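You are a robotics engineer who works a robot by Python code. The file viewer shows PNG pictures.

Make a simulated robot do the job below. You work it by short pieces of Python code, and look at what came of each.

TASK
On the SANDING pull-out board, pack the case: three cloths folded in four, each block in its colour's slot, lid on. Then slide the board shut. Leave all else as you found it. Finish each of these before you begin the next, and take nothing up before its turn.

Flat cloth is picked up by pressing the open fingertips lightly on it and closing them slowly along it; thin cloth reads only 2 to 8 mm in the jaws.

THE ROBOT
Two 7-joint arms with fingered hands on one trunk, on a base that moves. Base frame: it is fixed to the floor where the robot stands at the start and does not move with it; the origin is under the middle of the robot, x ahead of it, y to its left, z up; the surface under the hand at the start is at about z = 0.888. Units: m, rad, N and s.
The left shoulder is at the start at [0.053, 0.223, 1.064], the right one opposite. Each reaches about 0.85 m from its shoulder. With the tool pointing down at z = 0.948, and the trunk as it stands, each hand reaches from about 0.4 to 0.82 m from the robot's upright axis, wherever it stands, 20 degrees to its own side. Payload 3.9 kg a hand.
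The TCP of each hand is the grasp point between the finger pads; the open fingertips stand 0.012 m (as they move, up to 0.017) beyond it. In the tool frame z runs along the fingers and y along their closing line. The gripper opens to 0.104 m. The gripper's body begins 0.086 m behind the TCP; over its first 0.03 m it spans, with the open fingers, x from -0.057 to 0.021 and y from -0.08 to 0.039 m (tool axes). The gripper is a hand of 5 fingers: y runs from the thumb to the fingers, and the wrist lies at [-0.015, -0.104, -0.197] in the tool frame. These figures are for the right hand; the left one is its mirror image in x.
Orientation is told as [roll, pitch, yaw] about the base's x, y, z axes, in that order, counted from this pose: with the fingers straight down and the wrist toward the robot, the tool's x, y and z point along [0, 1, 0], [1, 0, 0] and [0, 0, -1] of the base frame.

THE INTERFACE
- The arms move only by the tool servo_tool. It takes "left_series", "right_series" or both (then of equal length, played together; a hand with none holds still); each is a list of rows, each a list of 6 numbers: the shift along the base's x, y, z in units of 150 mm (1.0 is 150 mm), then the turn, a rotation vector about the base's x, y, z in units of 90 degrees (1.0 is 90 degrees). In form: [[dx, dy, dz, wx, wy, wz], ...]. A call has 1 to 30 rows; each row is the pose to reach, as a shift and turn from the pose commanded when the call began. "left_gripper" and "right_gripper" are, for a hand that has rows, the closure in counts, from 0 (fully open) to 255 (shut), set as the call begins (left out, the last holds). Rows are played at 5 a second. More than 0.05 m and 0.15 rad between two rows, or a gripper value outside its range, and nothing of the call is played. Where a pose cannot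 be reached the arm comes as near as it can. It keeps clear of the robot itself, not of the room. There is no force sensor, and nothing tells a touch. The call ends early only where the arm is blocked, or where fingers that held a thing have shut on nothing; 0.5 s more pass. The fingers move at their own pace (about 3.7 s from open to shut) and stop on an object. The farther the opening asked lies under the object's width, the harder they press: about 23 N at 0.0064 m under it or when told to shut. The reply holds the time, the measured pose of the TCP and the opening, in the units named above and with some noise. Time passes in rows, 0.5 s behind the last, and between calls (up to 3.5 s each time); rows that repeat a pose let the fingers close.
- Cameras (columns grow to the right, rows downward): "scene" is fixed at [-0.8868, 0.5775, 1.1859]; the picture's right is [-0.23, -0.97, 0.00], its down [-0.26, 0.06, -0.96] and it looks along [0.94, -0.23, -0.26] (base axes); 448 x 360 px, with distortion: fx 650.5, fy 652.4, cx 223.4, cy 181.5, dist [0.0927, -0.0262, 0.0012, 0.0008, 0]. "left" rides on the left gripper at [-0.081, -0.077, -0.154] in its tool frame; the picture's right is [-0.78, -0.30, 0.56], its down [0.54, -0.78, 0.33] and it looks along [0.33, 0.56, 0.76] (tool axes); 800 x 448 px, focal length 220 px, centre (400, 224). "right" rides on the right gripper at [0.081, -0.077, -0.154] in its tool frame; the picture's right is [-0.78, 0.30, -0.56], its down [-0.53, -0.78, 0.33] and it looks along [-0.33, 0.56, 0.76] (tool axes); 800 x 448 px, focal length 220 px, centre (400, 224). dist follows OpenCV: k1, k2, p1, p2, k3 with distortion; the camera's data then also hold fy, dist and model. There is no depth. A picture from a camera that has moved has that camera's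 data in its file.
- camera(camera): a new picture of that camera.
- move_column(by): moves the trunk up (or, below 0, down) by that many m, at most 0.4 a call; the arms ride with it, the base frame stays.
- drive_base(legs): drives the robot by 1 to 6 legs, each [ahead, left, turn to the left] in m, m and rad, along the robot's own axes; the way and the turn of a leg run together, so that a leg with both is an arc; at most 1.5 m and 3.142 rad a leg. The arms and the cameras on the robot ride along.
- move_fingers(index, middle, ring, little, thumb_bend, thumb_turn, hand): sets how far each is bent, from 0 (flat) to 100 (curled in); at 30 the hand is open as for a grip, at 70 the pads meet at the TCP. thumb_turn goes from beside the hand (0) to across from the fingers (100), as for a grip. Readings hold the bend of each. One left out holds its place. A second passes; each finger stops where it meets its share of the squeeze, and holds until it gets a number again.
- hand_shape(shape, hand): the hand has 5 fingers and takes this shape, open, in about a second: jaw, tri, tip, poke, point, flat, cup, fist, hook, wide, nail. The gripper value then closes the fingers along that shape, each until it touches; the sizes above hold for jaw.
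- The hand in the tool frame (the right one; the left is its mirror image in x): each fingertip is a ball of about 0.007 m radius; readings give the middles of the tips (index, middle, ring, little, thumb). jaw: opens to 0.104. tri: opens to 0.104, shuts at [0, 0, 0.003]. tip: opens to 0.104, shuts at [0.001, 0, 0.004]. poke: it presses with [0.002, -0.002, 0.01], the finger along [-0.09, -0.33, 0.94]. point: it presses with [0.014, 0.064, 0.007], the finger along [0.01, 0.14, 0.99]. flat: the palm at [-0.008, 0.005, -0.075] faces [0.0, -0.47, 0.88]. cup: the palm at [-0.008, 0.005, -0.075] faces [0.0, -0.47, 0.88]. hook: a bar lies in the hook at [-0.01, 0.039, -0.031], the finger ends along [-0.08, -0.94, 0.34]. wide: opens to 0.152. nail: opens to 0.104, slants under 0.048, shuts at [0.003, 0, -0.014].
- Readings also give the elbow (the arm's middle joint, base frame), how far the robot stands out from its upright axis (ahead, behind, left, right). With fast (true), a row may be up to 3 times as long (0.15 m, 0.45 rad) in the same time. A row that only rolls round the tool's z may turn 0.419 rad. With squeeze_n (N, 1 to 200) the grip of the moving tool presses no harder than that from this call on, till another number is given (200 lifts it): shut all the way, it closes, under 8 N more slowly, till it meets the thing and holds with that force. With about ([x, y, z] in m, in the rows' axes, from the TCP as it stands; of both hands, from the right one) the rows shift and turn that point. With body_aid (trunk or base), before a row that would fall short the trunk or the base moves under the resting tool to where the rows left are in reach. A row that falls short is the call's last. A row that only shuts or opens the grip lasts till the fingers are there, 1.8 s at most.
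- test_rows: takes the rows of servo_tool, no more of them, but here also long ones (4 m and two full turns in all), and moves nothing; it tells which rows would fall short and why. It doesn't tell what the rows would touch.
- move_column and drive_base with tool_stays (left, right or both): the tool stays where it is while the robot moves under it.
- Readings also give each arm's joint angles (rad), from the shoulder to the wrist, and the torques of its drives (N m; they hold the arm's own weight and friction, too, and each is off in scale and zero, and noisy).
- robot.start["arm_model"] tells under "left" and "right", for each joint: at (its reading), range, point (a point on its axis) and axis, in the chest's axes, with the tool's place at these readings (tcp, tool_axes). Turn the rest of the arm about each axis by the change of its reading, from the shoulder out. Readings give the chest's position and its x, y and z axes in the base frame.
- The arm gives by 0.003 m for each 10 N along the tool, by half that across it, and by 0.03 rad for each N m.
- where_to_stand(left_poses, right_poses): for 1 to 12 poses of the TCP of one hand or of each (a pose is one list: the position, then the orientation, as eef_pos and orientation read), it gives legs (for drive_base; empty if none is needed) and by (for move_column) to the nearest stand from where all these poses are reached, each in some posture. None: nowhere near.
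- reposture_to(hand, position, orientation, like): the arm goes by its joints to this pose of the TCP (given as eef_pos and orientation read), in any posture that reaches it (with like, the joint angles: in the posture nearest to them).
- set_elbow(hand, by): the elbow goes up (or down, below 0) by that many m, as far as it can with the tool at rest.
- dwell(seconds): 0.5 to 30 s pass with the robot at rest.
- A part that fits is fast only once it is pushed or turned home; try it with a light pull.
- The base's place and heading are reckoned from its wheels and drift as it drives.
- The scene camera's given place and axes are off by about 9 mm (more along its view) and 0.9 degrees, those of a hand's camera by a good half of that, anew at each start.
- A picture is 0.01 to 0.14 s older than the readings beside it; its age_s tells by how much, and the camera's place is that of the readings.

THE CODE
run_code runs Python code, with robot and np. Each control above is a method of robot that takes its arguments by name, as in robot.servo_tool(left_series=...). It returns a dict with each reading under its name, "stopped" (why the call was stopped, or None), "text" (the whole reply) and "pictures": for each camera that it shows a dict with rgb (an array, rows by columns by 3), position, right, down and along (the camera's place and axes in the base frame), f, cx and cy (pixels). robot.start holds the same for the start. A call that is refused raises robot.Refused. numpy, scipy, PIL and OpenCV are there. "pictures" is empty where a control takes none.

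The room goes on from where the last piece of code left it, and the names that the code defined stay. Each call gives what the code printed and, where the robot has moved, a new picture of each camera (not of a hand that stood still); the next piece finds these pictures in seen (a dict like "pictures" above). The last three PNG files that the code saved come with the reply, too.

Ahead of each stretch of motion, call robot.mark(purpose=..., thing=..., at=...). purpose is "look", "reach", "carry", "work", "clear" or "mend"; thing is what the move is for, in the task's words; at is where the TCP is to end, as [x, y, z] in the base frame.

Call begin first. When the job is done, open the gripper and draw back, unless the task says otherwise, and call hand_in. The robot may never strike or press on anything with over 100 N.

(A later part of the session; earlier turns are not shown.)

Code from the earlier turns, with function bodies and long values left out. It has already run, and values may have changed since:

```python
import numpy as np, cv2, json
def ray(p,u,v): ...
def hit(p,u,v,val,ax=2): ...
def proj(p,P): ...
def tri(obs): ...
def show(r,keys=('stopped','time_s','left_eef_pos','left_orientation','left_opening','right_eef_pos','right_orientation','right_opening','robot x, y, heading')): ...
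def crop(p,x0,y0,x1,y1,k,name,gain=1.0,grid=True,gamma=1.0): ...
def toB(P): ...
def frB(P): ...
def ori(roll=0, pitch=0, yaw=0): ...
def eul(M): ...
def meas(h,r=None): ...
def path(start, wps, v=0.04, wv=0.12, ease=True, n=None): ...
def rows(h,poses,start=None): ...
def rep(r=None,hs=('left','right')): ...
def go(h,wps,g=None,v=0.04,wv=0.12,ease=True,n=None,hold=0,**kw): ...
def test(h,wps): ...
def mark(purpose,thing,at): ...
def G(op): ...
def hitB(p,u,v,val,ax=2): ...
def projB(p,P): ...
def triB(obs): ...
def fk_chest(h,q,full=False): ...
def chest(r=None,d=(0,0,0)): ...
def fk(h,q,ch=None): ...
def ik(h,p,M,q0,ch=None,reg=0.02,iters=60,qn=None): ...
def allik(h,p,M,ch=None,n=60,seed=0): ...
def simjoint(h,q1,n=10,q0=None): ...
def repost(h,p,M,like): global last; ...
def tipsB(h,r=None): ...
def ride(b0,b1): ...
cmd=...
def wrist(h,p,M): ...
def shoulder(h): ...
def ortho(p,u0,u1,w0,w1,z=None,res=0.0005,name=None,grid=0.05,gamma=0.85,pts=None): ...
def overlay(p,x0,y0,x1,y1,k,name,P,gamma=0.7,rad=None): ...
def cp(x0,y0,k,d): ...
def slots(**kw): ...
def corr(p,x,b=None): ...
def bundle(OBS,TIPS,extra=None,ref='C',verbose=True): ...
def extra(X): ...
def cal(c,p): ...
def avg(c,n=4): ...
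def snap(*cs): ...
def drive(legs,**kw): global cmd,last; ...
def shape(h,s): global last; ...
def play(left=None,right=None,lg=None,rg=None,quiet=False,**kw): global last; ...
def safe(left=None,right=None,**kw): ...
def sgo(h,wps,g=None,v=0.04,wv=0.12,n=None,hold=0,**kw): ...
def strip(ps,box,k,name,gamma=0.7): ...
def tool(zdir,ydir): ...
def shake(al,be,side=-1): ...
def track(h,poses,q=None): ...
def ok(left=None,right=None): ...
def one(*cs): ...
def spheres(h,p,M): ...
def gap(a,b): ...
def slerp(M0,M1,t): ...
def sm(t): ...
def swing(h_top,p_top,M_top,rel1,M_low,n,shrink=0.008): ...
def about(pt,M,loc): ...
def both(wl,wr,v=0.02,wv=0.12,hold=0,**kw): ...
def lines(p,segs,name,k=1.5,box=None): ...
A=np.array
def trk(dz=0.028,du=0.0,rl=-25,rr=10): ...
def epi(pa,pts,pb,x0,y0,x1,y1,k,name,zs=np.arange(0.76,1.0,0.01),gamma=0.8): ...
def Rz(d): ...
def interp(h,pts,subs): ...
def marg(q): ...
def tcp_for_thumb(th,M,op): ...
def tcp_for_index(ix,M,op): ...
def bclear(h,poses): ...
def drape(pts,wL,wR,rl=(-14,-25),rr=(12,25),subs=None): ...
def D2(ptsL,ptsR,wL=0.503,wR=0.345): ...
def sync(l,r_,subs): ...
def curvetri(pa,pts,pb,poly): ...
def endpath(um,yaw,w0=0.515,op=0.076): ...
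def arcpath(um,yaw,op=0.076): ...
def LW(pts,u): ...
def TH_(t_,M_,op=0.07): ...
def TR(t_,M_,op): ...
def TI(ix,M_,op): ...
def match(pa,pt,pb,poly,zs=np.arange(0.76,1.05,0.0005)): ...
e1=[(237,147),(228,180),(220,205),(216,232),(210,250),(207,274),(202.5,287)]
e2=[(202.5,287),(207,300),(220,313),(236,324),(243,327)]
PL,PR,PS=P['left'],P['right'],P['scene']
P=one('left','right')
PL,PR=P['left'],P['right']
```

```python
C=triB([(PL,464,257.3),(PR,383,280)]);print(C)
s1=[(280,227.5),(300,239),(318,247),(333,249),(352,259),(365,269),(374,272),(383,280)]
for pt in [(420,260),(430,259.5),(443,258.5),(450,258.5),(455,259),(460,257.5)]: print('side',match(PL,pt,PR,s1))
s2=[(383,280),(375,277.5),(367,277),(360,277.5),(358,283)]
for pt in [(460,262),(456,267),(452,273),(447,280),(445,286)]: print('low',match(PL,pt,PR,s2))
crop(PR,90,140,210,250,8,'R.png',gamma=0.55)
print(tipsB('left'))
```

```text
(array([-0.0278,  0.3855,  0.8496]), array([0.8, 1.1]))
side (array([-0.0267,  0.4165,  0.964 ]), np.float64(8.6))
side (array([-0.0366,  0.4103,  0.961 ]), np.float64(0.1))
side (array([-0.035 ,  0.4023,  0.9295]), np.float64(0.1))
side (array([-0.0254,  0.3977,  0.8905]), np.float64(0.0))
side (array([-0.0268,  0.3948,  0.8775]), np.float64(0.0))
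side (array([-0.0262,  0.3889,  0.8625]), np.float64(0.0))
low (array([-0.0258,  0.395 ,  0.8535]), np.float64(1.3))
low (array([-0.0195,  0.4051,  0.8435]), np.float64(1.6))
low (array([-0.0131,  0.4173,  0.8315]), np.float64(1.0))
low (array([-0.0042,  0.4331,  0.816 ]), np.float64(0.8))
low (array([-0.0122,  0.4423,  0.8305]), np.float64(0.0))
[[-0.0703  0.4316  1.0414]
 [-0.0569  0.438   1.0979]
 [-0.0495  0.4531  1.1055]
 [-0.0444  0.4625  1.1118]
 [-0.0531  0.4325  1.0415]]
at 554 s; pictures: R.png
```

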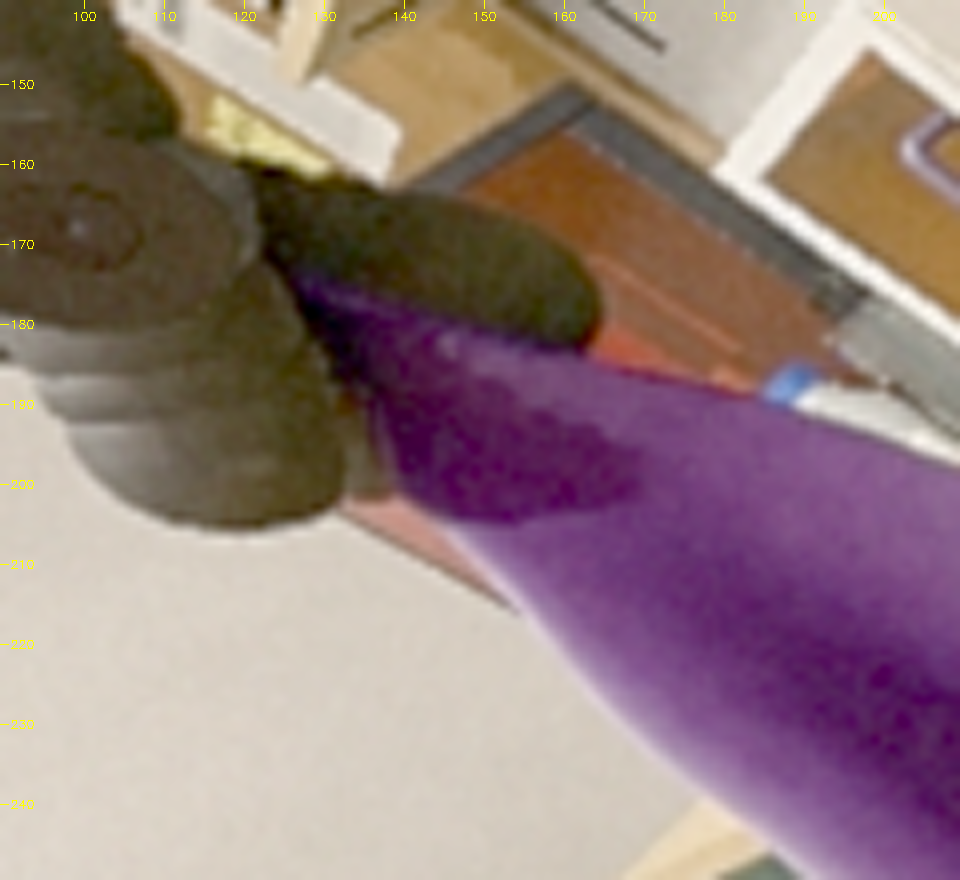

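```python
tg=A([-0.0228,0.3985,0.860])
mark('reach','purple cloth (second corner)',tg)
r=sgo('right',[(A([-0.030,0.368,0.868]),shake(80,20)),(tg,shake(78,20))],v=0.014,hold=1)
rep()
P=one('left','right');PL,PR=P['left'],P['right']
crop(PL,390,220,530,340,7,'L.png',gamma=0.7)
crop(PR,330,200,470,330,7,'R.png',gamma=0.7)
print(tipsB('right')[[0,4]])
```

```text
t 555.1 stopped: None
  right [-0.0226  0.3991  0.8601] [ 69.9   0.2 -11.9] open 0.0354 err [0.2 0.6 0.1] elbow [-0.182 -0.068  0.879] 
     q [1.107, 0.026, -1.443, 1.689, -0.145, -0.977, 2.527] tq [10.53, -2.71, 4.17, 4.86, -1.02, 0.32, -0.24]
t 555.1 stopped: None
  left [-0.06    0.4295  1.0405] [  0.1  -0.1 -34.9] open 0.0 err [ 0.  -0.5  0.5] elbow [-0.364  0.675  1.142] 
     q [2.515, 1.278, -1.906, 1.981, 1.873, -1.234, 0.12] tq [14.09, -7.67, 8.31, -2.7, -0.03, 0.54, 0.04]
  right [-0.0226  0.3991  0.8601] [ 69.9   0.2 -11.9] open 0.0354 err [0.2 0.6 0.1] elbow [-0.182 -0.068  0.879] 
     q [1.107, 0.026, -1.443, 1.689, -0.145, -0.977, 2.527] tq [10.53, -2.71, 4.17, 4.86, -1.02, 0.32, -0.24]
[[ 0.0018  0.3974  0.8583]
 [-0.0477  0.4071  0.8586]]
at 555 s; pictures: scene, right, L.png, R.png
```

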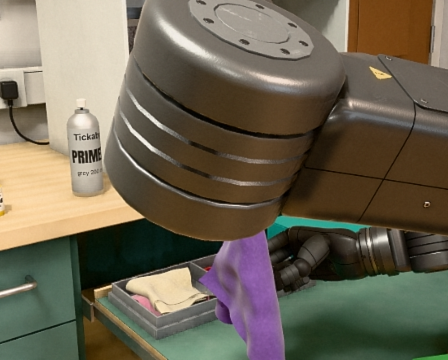

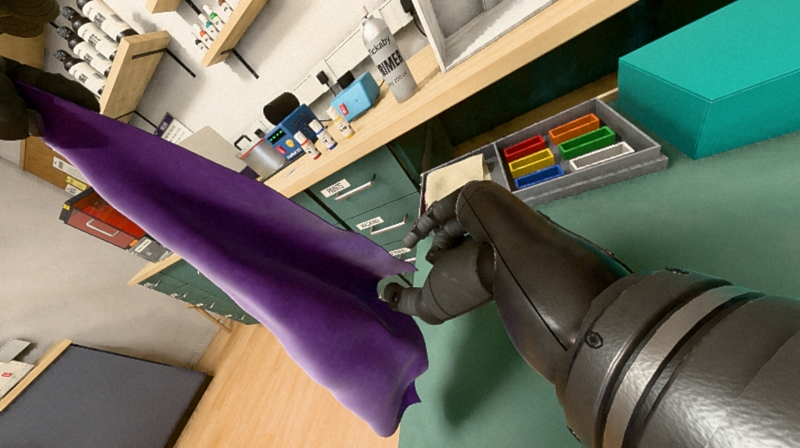

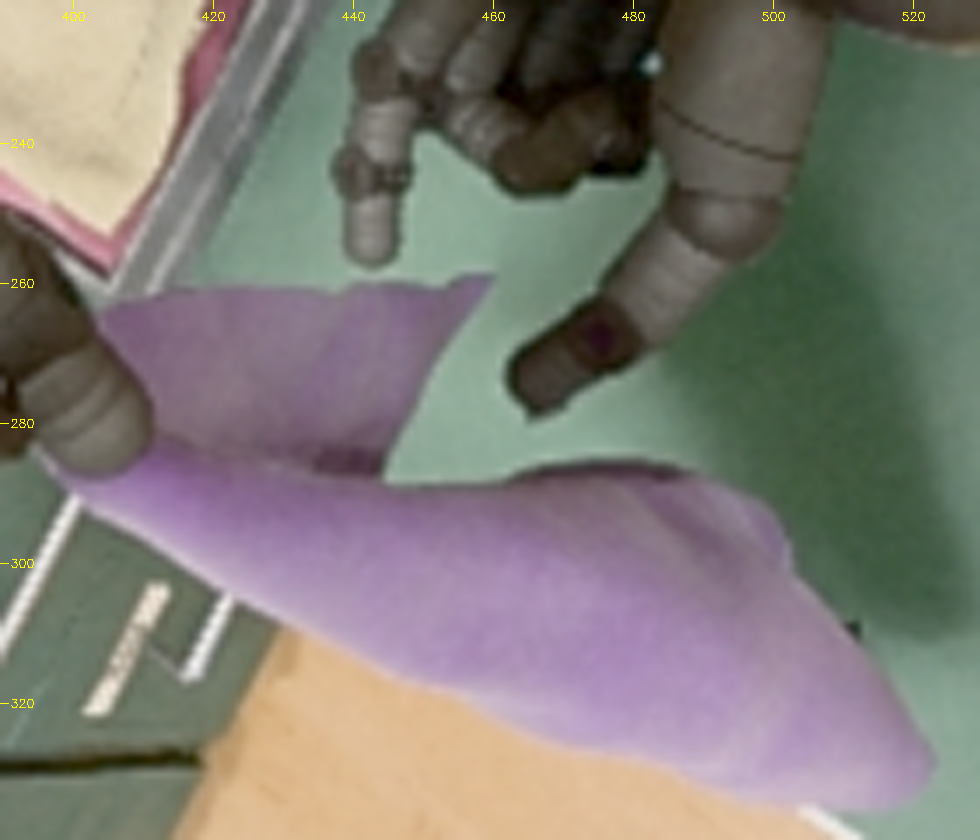

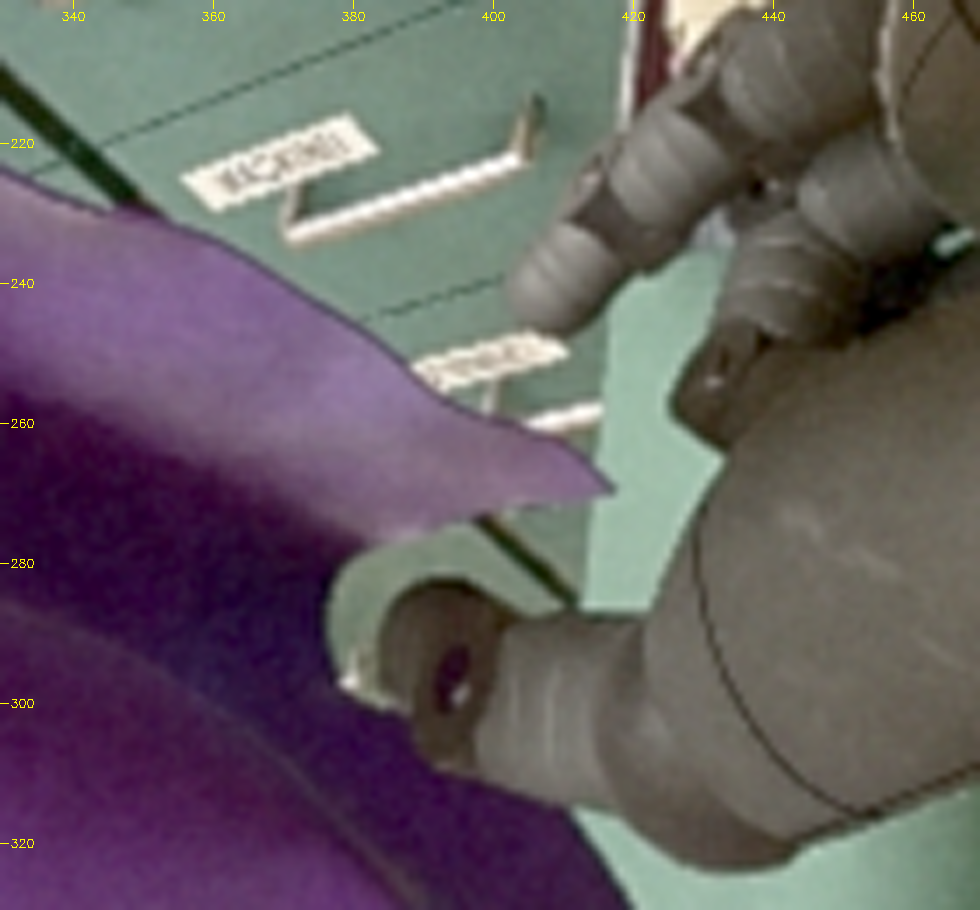

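```python
C=triB([(PL,460.5,259),(PR,417,269.5)]);print(C)
ti=triB([(PL,442.5,254),(PR,408,241)]);tt=triB([(PL,466,273),(PR,392,291)]);print(ti,tt,(ti[0]+tt[0])/2)
s1=[(330,225),(343,230),(352,230),(365,237),(380,246),(393,257),(408,262),(417,269.5)]
for pt in [(443,260),(450,260.5),(454,260.5),(457,259)]: print('side',match(PL,pt,PR,s1))
s2=[(417,269.5),(405,271.5),(395,274),(382,277),(377,282),(376,290)]
for pt in [(457,263.5),(454,268),(450,275),(446,283)]: print('low',match(PL,pt,PR,s2))
for k in range(2):
    P=one('left','right');crop(P['right'],330,200,470,330,4,'R%d.png'%k,gamma=0.7)
```

```text
(array([-0.0229,  0.3906,  0.8487]), array([0.5, 0.8]))
(array([0.0041, 0.3971, 0.8585]), array([0.5, 0.9])) (array([-0.0455,  0.406 ,  0.8597]), array([0.8, 1.4])) [-0.0207  0.4015  0.8591]
side (array([-0.0251,  0.4043,  0.9075]), np.float64(0.0))
side (array([-0.024 ,  0.4004,  0.8845]), np.float64(0.1))
side (array([-0.0262,  0.3976,  0.877 ]), np.float64(0.1))
side (array([-0.0245,  0.3933,  0.866 ]), np.float64(0.0))
low (array([-0.0155,  0.3993,  0.837 ]), np.float64(0.0))
low (array([-0.0134,  0.4083,  0.8345]), np.float64(0.0))
low (array([-0.0119,  0.422 ,  0.8325]), np.float64(0.0))
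low (array([-0.0119,  0.437 ,  0.832 ]), np.float64(0.0))
at 556 s; pictures: R0.png, R1.png
```

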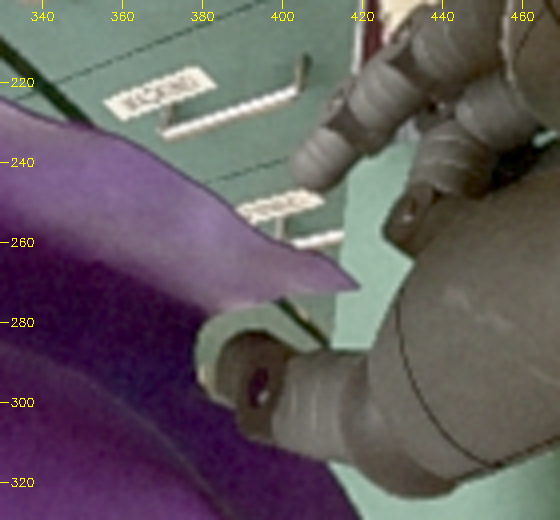

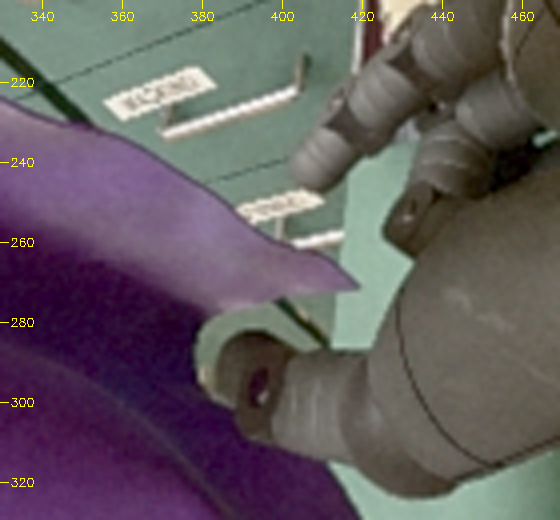

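```python
tg=A([-0.022,0.4045,0.8595])
mark('reach','purple cloth (second corner)',tg)
ps=interp('right',[(tg,shake(78,20))],[2]);ps+=[ps[-1]]*6
r=safe(right=ps,rg=255,squeeze_n=12)
rep()
P=one('left','right');PL,PR=P['left'],P['right']
crop(PL,390,220,530,340,7,'L.png',gamma=0.7)
crop(PR,330,200,470,330,7,'R.png',gamma=0.7)
print(tipsB('right')[[0,4]])
```

```text
t 557.6 stopped: None
  right [-0.0215  0.4049  0.8591] [ 69.9   0.2 -11.9] open 0.0 err [ 0.5  0.4 -0.4] elbow [-0.182 -0.062  0.879] 
     q [1.105, 0.007, -1.442, 1.667, -0.147, -0.97, 2.525] tq [11.05, -3.17, 3.8, 4.67, -1.03, 0.46, -0.18]
t 557.6 stopped: None
  left [-0.06    0.4294  1.0405] [  0.1  -0.1 -34.9] open 0.0 err [ 0.  -0.6  0.5] elbow [-0.364  0.675  1.142] 
     q [2.515, 1.278, -1.906, 1.981, 1.873, -1.234, 0.12] tq [13.66, -7.2, 8.25, -2.83, -0.02, 0.53, -0.02]
  right [-0.0215  0.4049  0.8591] [ 69.9   0.2 -11.9] open 0.0 err [ 0.5  0.4 -0.4] elbow [-0.182 -0.062  0.879] 
     q [1.105, 0.007, -1.442, 1.667, -0.147, -0.97, 2.525] tq [11.05, -3.17, 3.8, 4.67, -1.03, 0.46, -0.18]
[[-0.0174  0.4089  0.8619]
 [-0.0306  0.412   0.8574]]
at 558 s; pictures: scene, right, L.png, R.png
```

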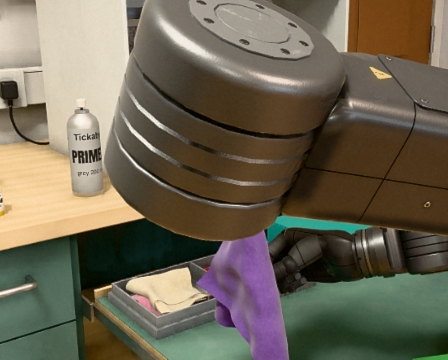

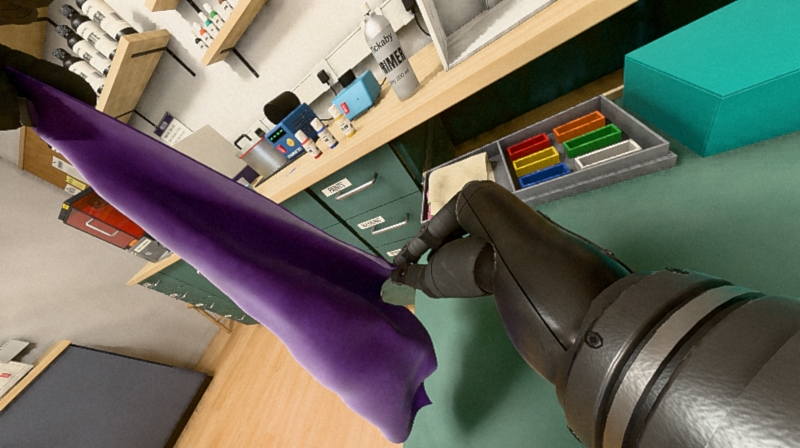

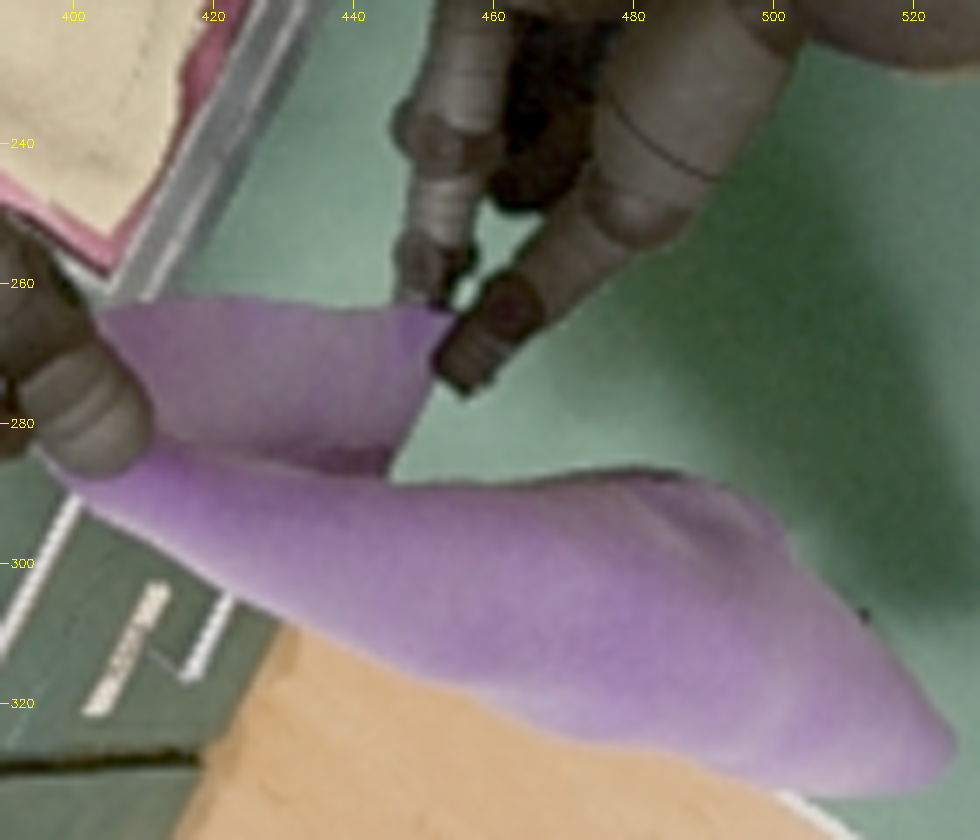

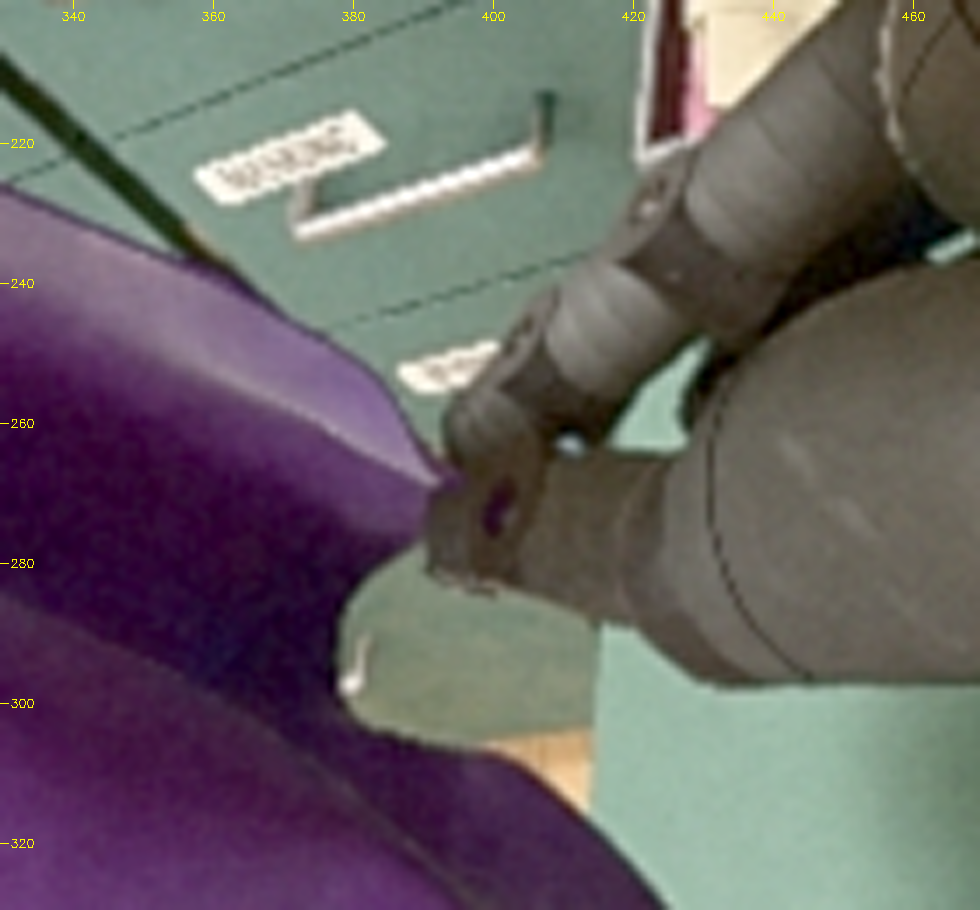

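```python
P=one('left','right','scene');PL,PR,PS=P['left'],P['right'],P['scene']
crop(PL,430,245,480,290,18,'L.png',gamma=0.5)
crop(PR,365,245,425,295,16,'R.png',gamma=0.5)
crop(PS,230,220,320,300,10,'S.png',gamma=0.6)
print(r['text'][:1500])
```

```text
time_s: 557.6
left_eef_pos: [-0.2059, 0.3816, 1.0405]
left_orientation: [0.002, -0.002, -0.253]
left_opening: 0.0
left_shape: tip
left_bend: [75.0, 100.0, 100.0, 100.0, 70.0, 100.0]
left_fingertips: [[-0.0041, -0.0097, -0.001], [0.0089, -0.0023, -0.0575], [0.0255, -0.0048, -0.0651], [0.0362, -0.006, -0.0713], [0.0065, 0.0039, -0.0011]]
left_joint angles: [2.515, 1.278, -1.906, 1.981, 1.873, -1.234, 0.12]
left_joint torques: [13.66, -7.2, 8.25, -2.83, -0.02, 0.53, -0.02]
left_elbow: [-0.577, 0.506, 1.142]
right_eef_pos: [-0.1613, 0.372, 0.8591]
right_orientation: [1.22, 0.003, 0.148]
right_opening: 0.0
right_shape: tip
right_bend: [70.0, 95.0, 96.0, 97.0, 70.0, 100.0]
right_fingertips: [[0.0043, 0.0032, 0.0035], [-0.0074, -0.0034, -0.0499], [-0.0251, -0.0066, -0.0573], [-0.0364, -0.0083, -0.0637], [0.0001, -0.0103, 0.0054]]
right_joint angles: [1.105, 0.007, -1.442, 1.667, -0.147, -0.97, 2.525]
right_joint torques: [11.05, -3.17, 3.8, 4.67, -1.03, 0.46, -0.18]
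right_elbow: [-0.149, -0.122, 0.879]
right joints allow a turn about the tool's z of: [1.745, -1.047]
trunk travel left (down, up): [-0.189, 0.203]
robot x, y, heading: [-0.5246, -0.0395, 0.348]
stands out: [0.52, 0.42, 0.6, 0.28]
chest position: [-0.5097, -0.0325, 1.0709]
chest axes: [[0.9285, 0.3403, -0.1486], [-0.3444, 0.9388, -0.0023], [0.1387, 0.0533, 0.9889]]
at 559 s; pictures: L.png, R.png, S.png
```

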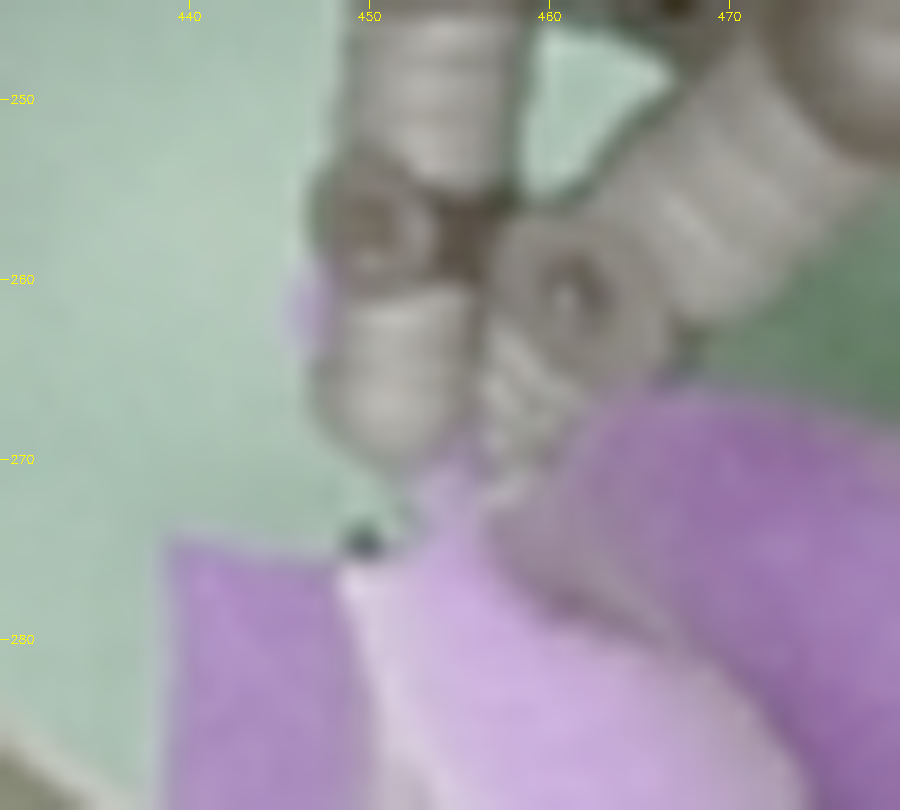

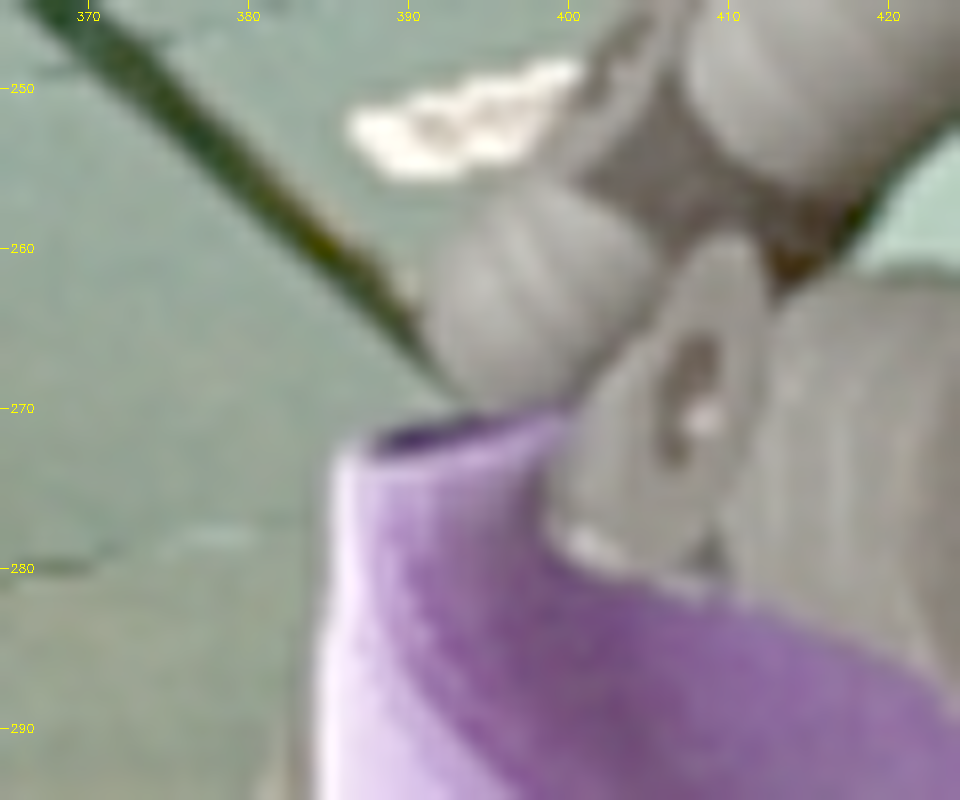

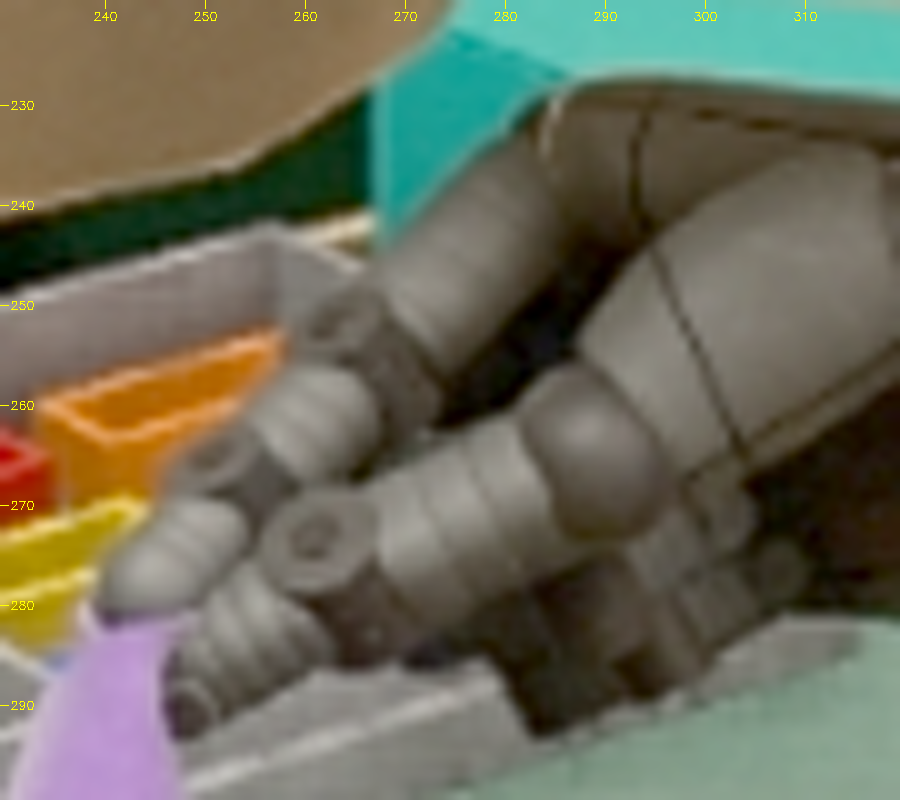

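```python
P=one('left','right','scene');PL,PR,PS=P['left'],P['right'],P['scene']
crop(PL,380,180,620,380,4,'L.png',gamma=0.7)
crop(PR,320,200,620,448,3,'R.png',gamma=0.7)
crop(PS,100,200,360,360,4,'S.png',gamma=0.8)
t=robot.test_rows(right_series=[[0,0,0,0,0,0]]);print(t['text'][:800])
```

```text
every row is in reach
right fingertips at the last pose, as now bent (base frame): [[-0.164, 0.375, 0.861], [-0.155, 0.314, 0.872], [-0.155, 0.302, 0.858], [-0.156, 0.293, 0.849], [-0.165, 0.372, 0.852]]
at 559 s; pictures: scene, L.png, R.png, S.png
```

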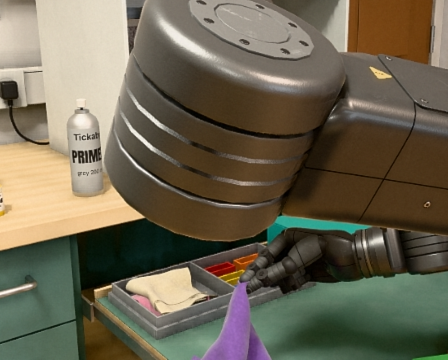

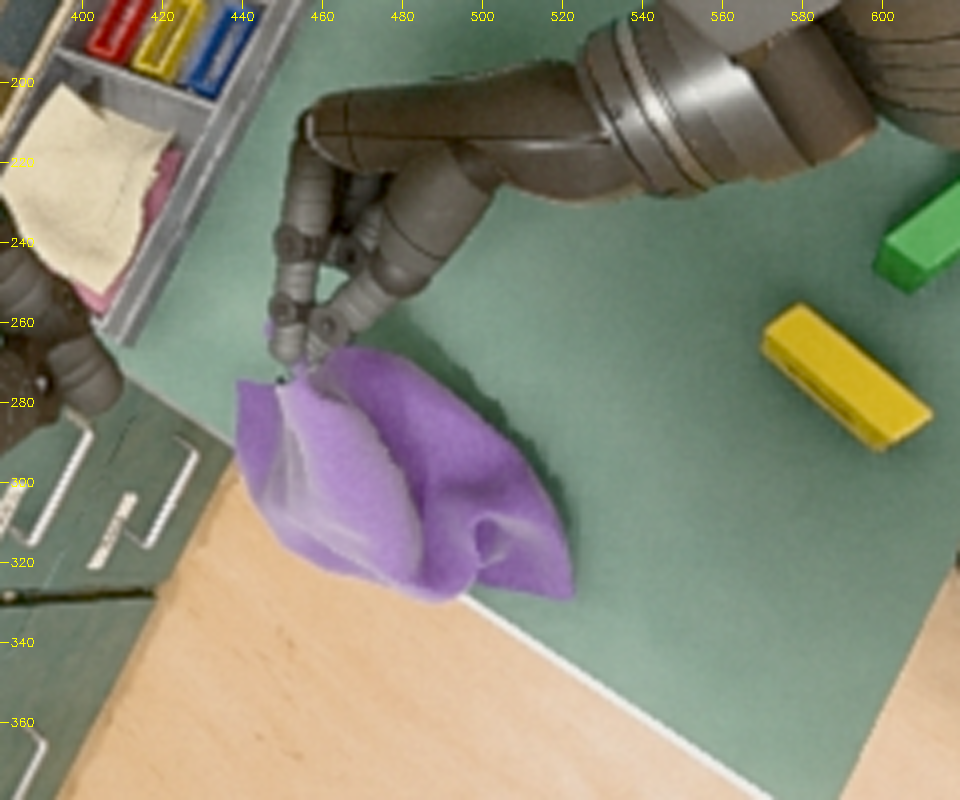

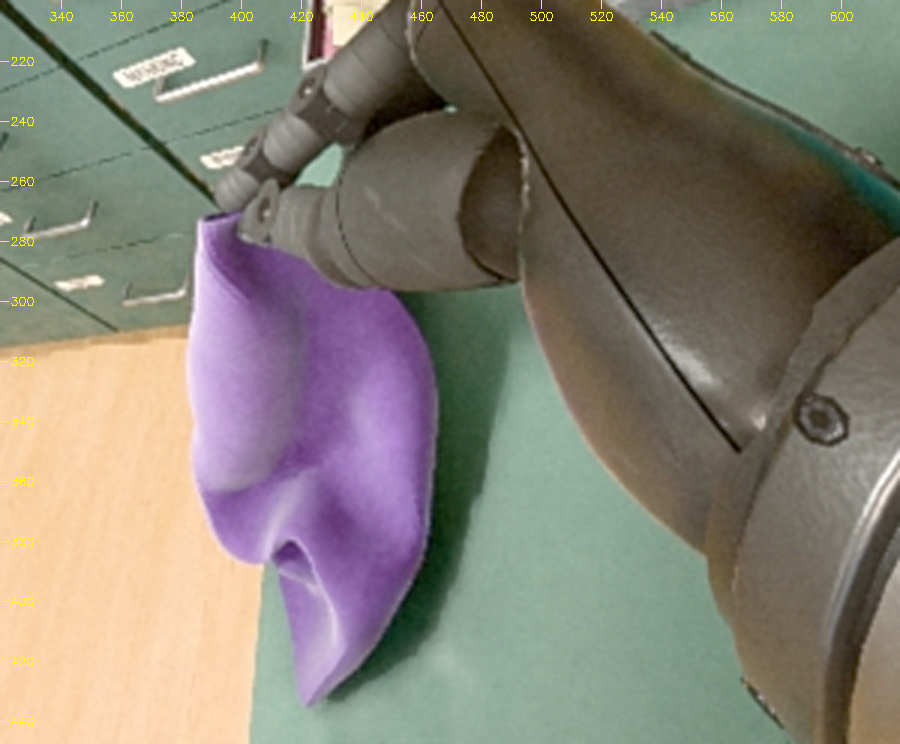

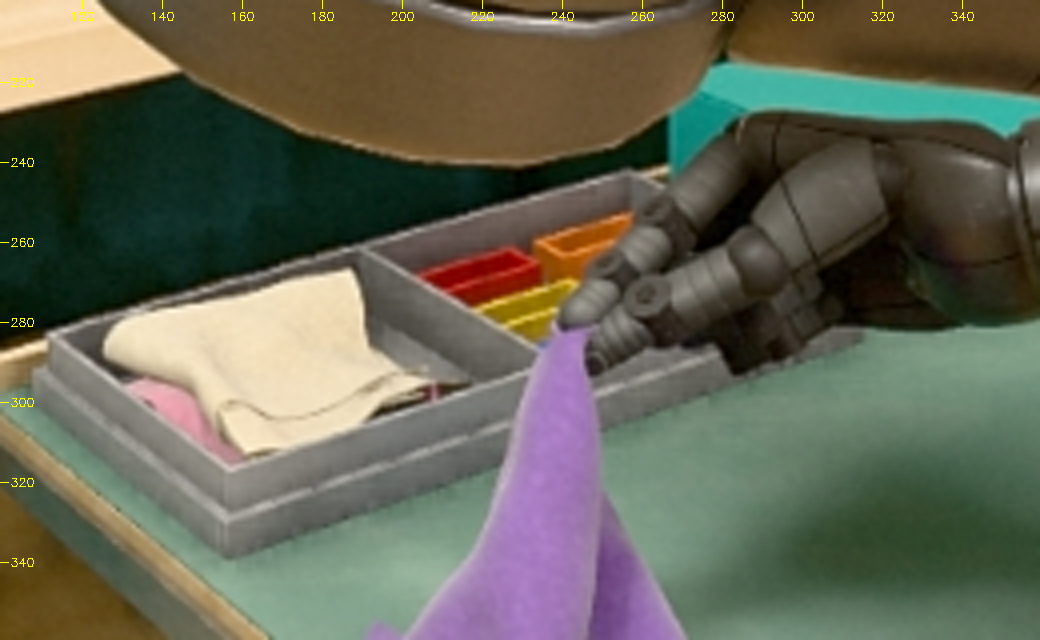

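```python
print(eul(shake(-85,20,1)))
wl=[(A([-0.06,0.50,1.02]),ori(-25,0,-20)),(A([-0.05,0.52,0.90]),shake(-85,20,1))]
wr=[(A([-0.03,0.375,0.93]),ori(50,0,0)),(A([-0.05,0.35,1.04]),ori(20,-5,15))]
a=path(cmd['left'],wl,0.012,0.1);b=path(cmd['right'],wr,0.012,0.1);n=max(len(a),len(b))
a=path(cmd['left'],wl,0.012,0.1,n=n);b=path(cmd['right'],wr,0.012,0.1,n=n)
print(n,min(gap(x,y) for x,y in zip(a,b)),ok(left=a,right=b))
```

```text
[-70.   0.   5.]
18 0.10908809388455754 OK
at 559 s; pictures: scene
```

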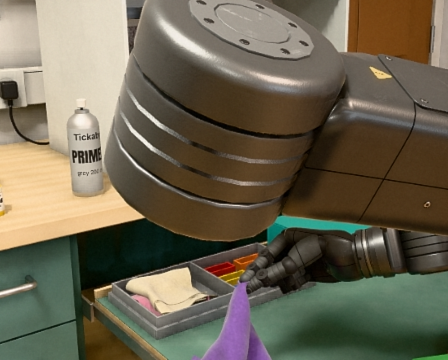

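```python
mark('mend','purple cloth (slipped from the left hand)',[-0.05,0.35,1.04])
r=safe(left=a+[a[-1]]*2,right=b+[b[-1]]*2,lg=G(0.04))
P=one('left','right','scene');PL,PR,PS=P['left'],P['right'],P['scene']
crop(PL,340,120,680,400,3,'L.png',gamma=0.7)
crop(PR,240,180,480,400,4,'R.png',gamma=0.7)
crop(PS,180,120,400,360,4,'S.png',gamma=0.8)
print(r['right_fingertips'],r['right_bend'])
```

```text
t 563.8 stopped: None
  left [-0.0501  0.519   0.9001] [-69.8   0.1   4.9] open 0.041 err [-0.1 -1.   0.1] elbow [-0.466  0.693  1.029] 
     q [2.44, 1.721, -2.536, 1.707, 2.841, -0.728, -0.253] tq [8.31, -8.76, 9.49, 1.72, 0.61, 0.04, -0.03]
  right [-0.0492  0.3502  1.0398] [20.  -5.1 15.1] open 0.0 err [ 0.8  0.2 -0.2] elbow [-0.134 -0.058  1.143] 
     q [1.939, -0.007, -1.337, 1.621, 1.126, -1.349, 1.52] tq [11.79, 1.38, 4.6, -0.62, -0.84, 0.47, -0.13]
[[0.0035, -0.0074, 0.0], [-0.0078, -0.0012, -0.0589], [-0.0252, -0.0039, -0.0648], [-0.0364, -0.0062, -0.0703], [-0.0079, 0.0014, 0.0012]] [73.0, 100.0, 100.0, 100.0, 70.0, 100.0]
at 564 s; pictures: scene, right, left, L.png, R.png, S.png
```

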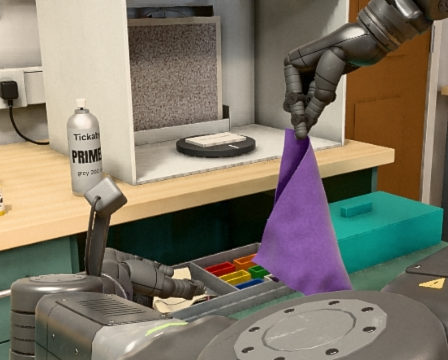

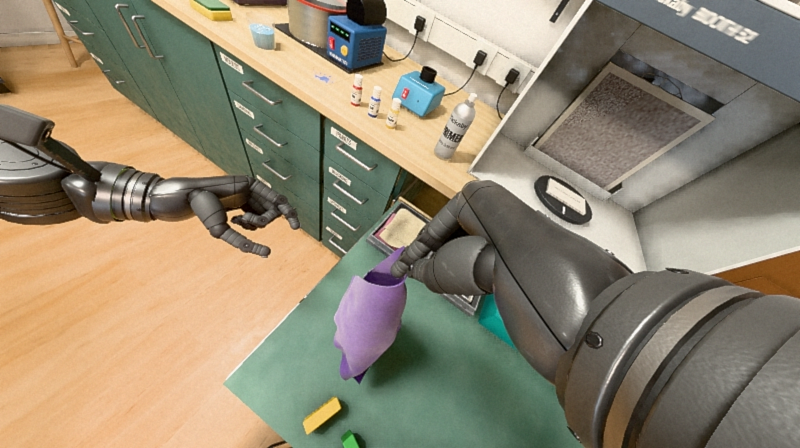

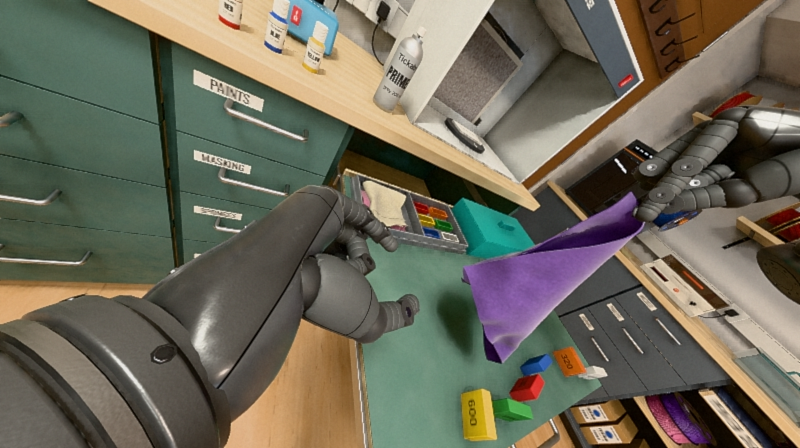

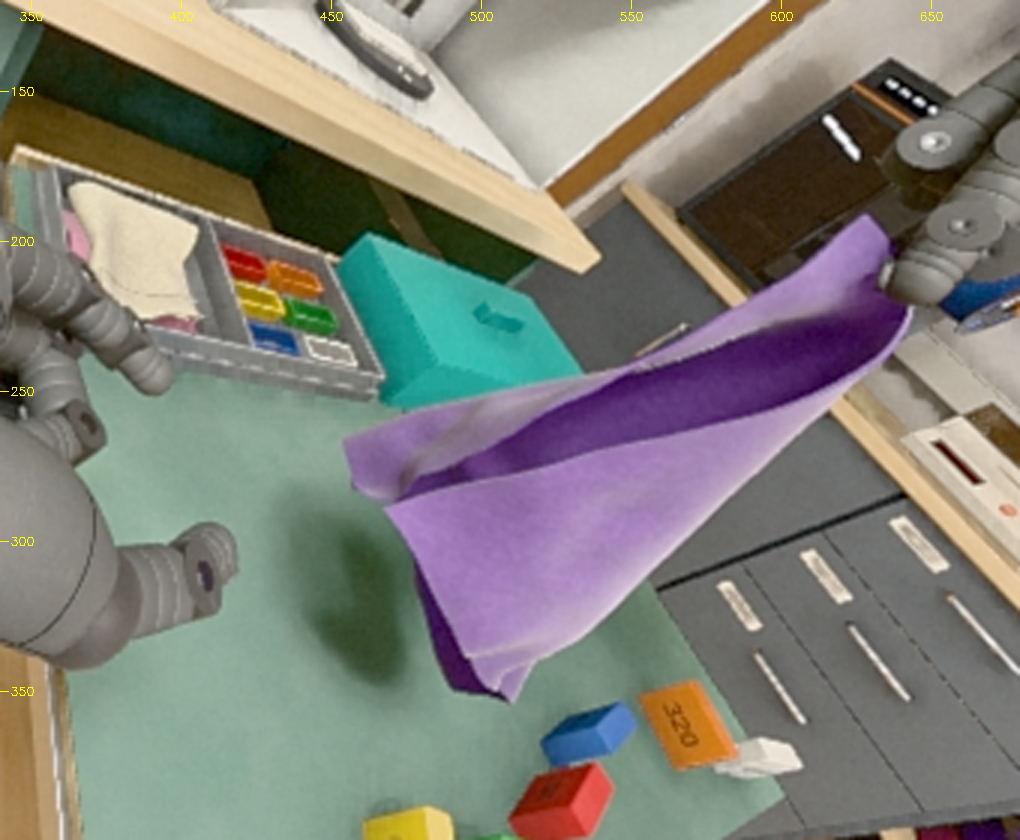

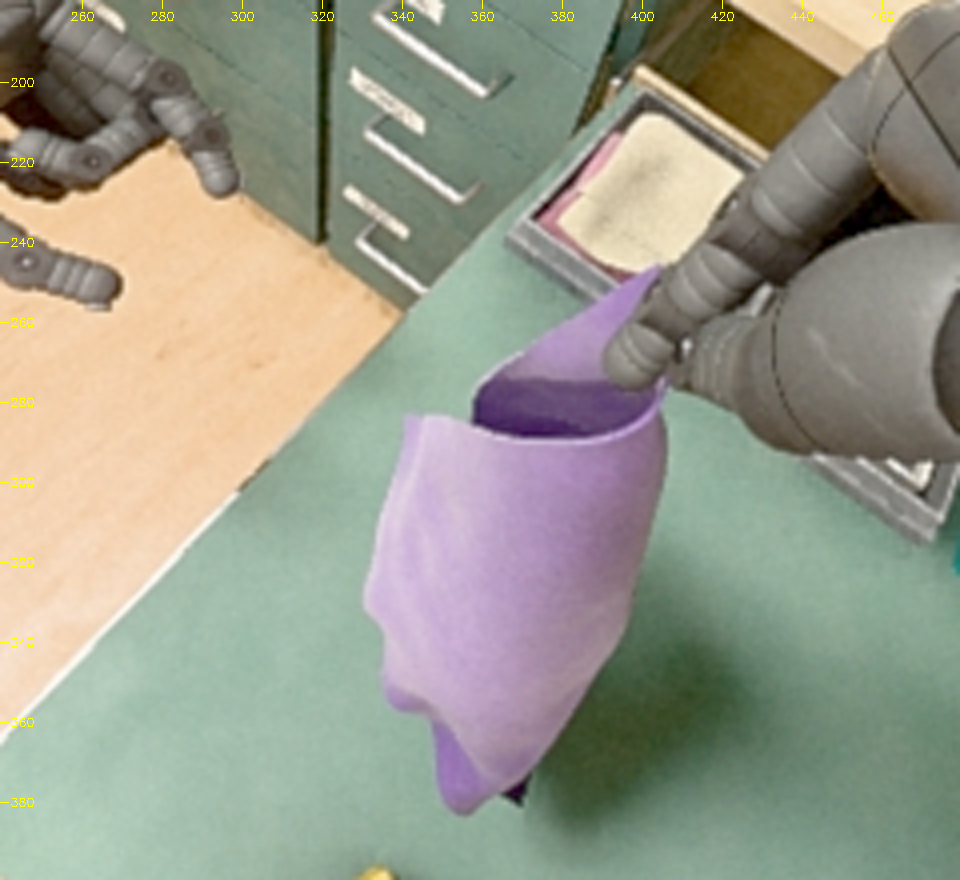

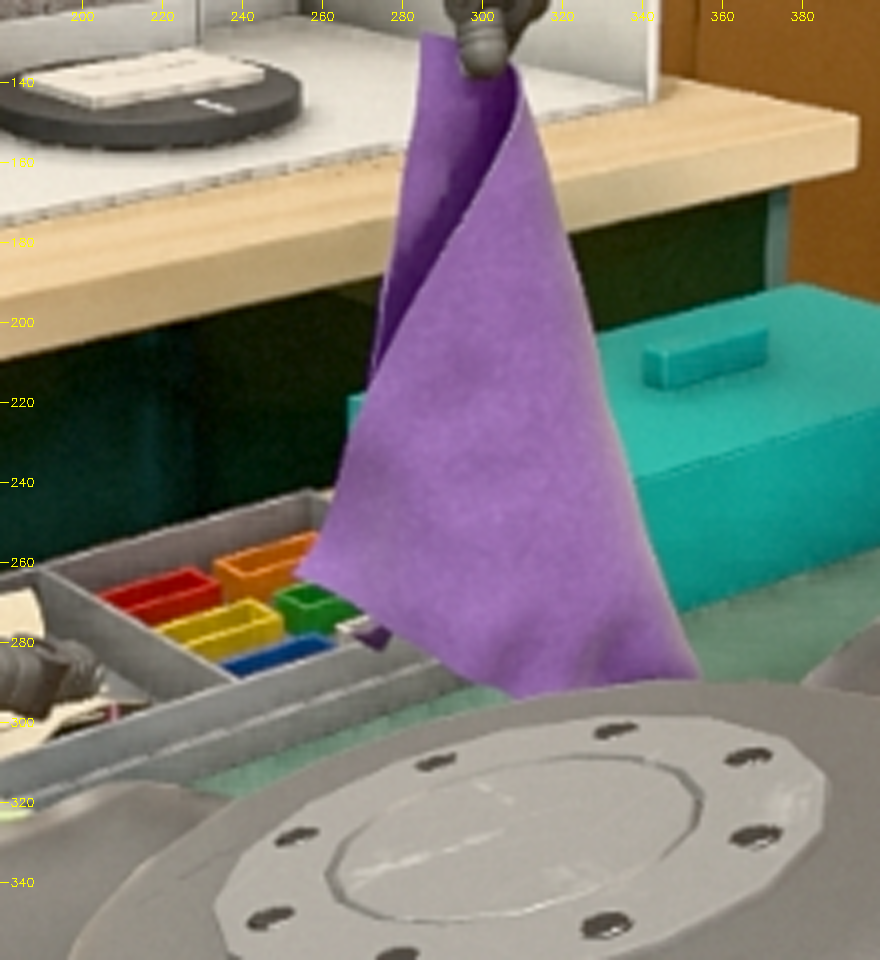

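```python
print('K',triB([(PL,469,288.5),(PS,254,263),(PR,342,283)]))
print('top',triB([(PL,628,191),(PS,285.5,128),(PR,404.5,246)]))
print('far',triB([(PL,454,266),(PS,275,281)]))
e1=[(254,263),(262,249),(267,229),(272,213),(285,190),(300,165),(309,146)]
for pt in [(480,285),(495,280),(515,275.5),(550,267),(600,254)]: print('side',match(PL,pt,PS,e1))
e2=[(254,263),(275,276),(295,288),(309,294)]
for pt in [(473,296),(478,305),(485,320),(494,337)]: print('low',match(PL,pt,PS,e2))
print(tipsB('right')[[0,4]])
```

```text
K (array([-0.0462,  0.4078,  0.8854]), array([6.1, 4. , 2.4]))
top (array([-0.0351,  0.3564,  1.0445]), array([3. , 2.5, 1.7]))
far (array([0.0249, 0.3231, 0.8158]), array([1.8, 2.2]))
side (array([-0.0563,  0.4147,  0.8995]), np.float64(0.1))
side (array([-0.0568,  0.4055,  0.913 ]), np.float64(0.1))
side (array([-0.0621,  0.4035,  0.9335]), np.float64(0.1))
side (array([-0.0684,  0.3957,  0.963 ]), np.float64(0.3))
side (array([-0.0718,  0.3709,  0.9965]), np.float64(0.1))
low (array([-0.0394,  0.3411,  0.8355]), np.float64(1.1))
low (array([-0.0573,  0.3557,  0.847 ]), np.float64(0.3))
low (array([-0.0813,  0.3764,  0.8615]), np.float64(0.4))
low (array([-0.1007,  0.3752,  0.8625]), np.float64(0.0))
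[[-0.0573  0.3514  1.0403]
 [-0.0457  0.3439  1.0361]]
at 564 s; pictures: none, as the robot has not moved
```

```python
P=one('left','right','scene');PL,PR,PS=P['left'],P['right'],P['scene']
print([P[k].get('age_s') for k in P])
crop(PL,430,220,590,380,6,'L.png',gamma=0.7)
crop(PR,300,230,440,400,6,'R.png',gamma=0.7)
crop(PS,220,120,380,320,5,'S.png',gamma=0.8)
```

```text
[0.05, 0.021, 0.086]
at 568 s; pictures: L.png, R.png, S.png
```

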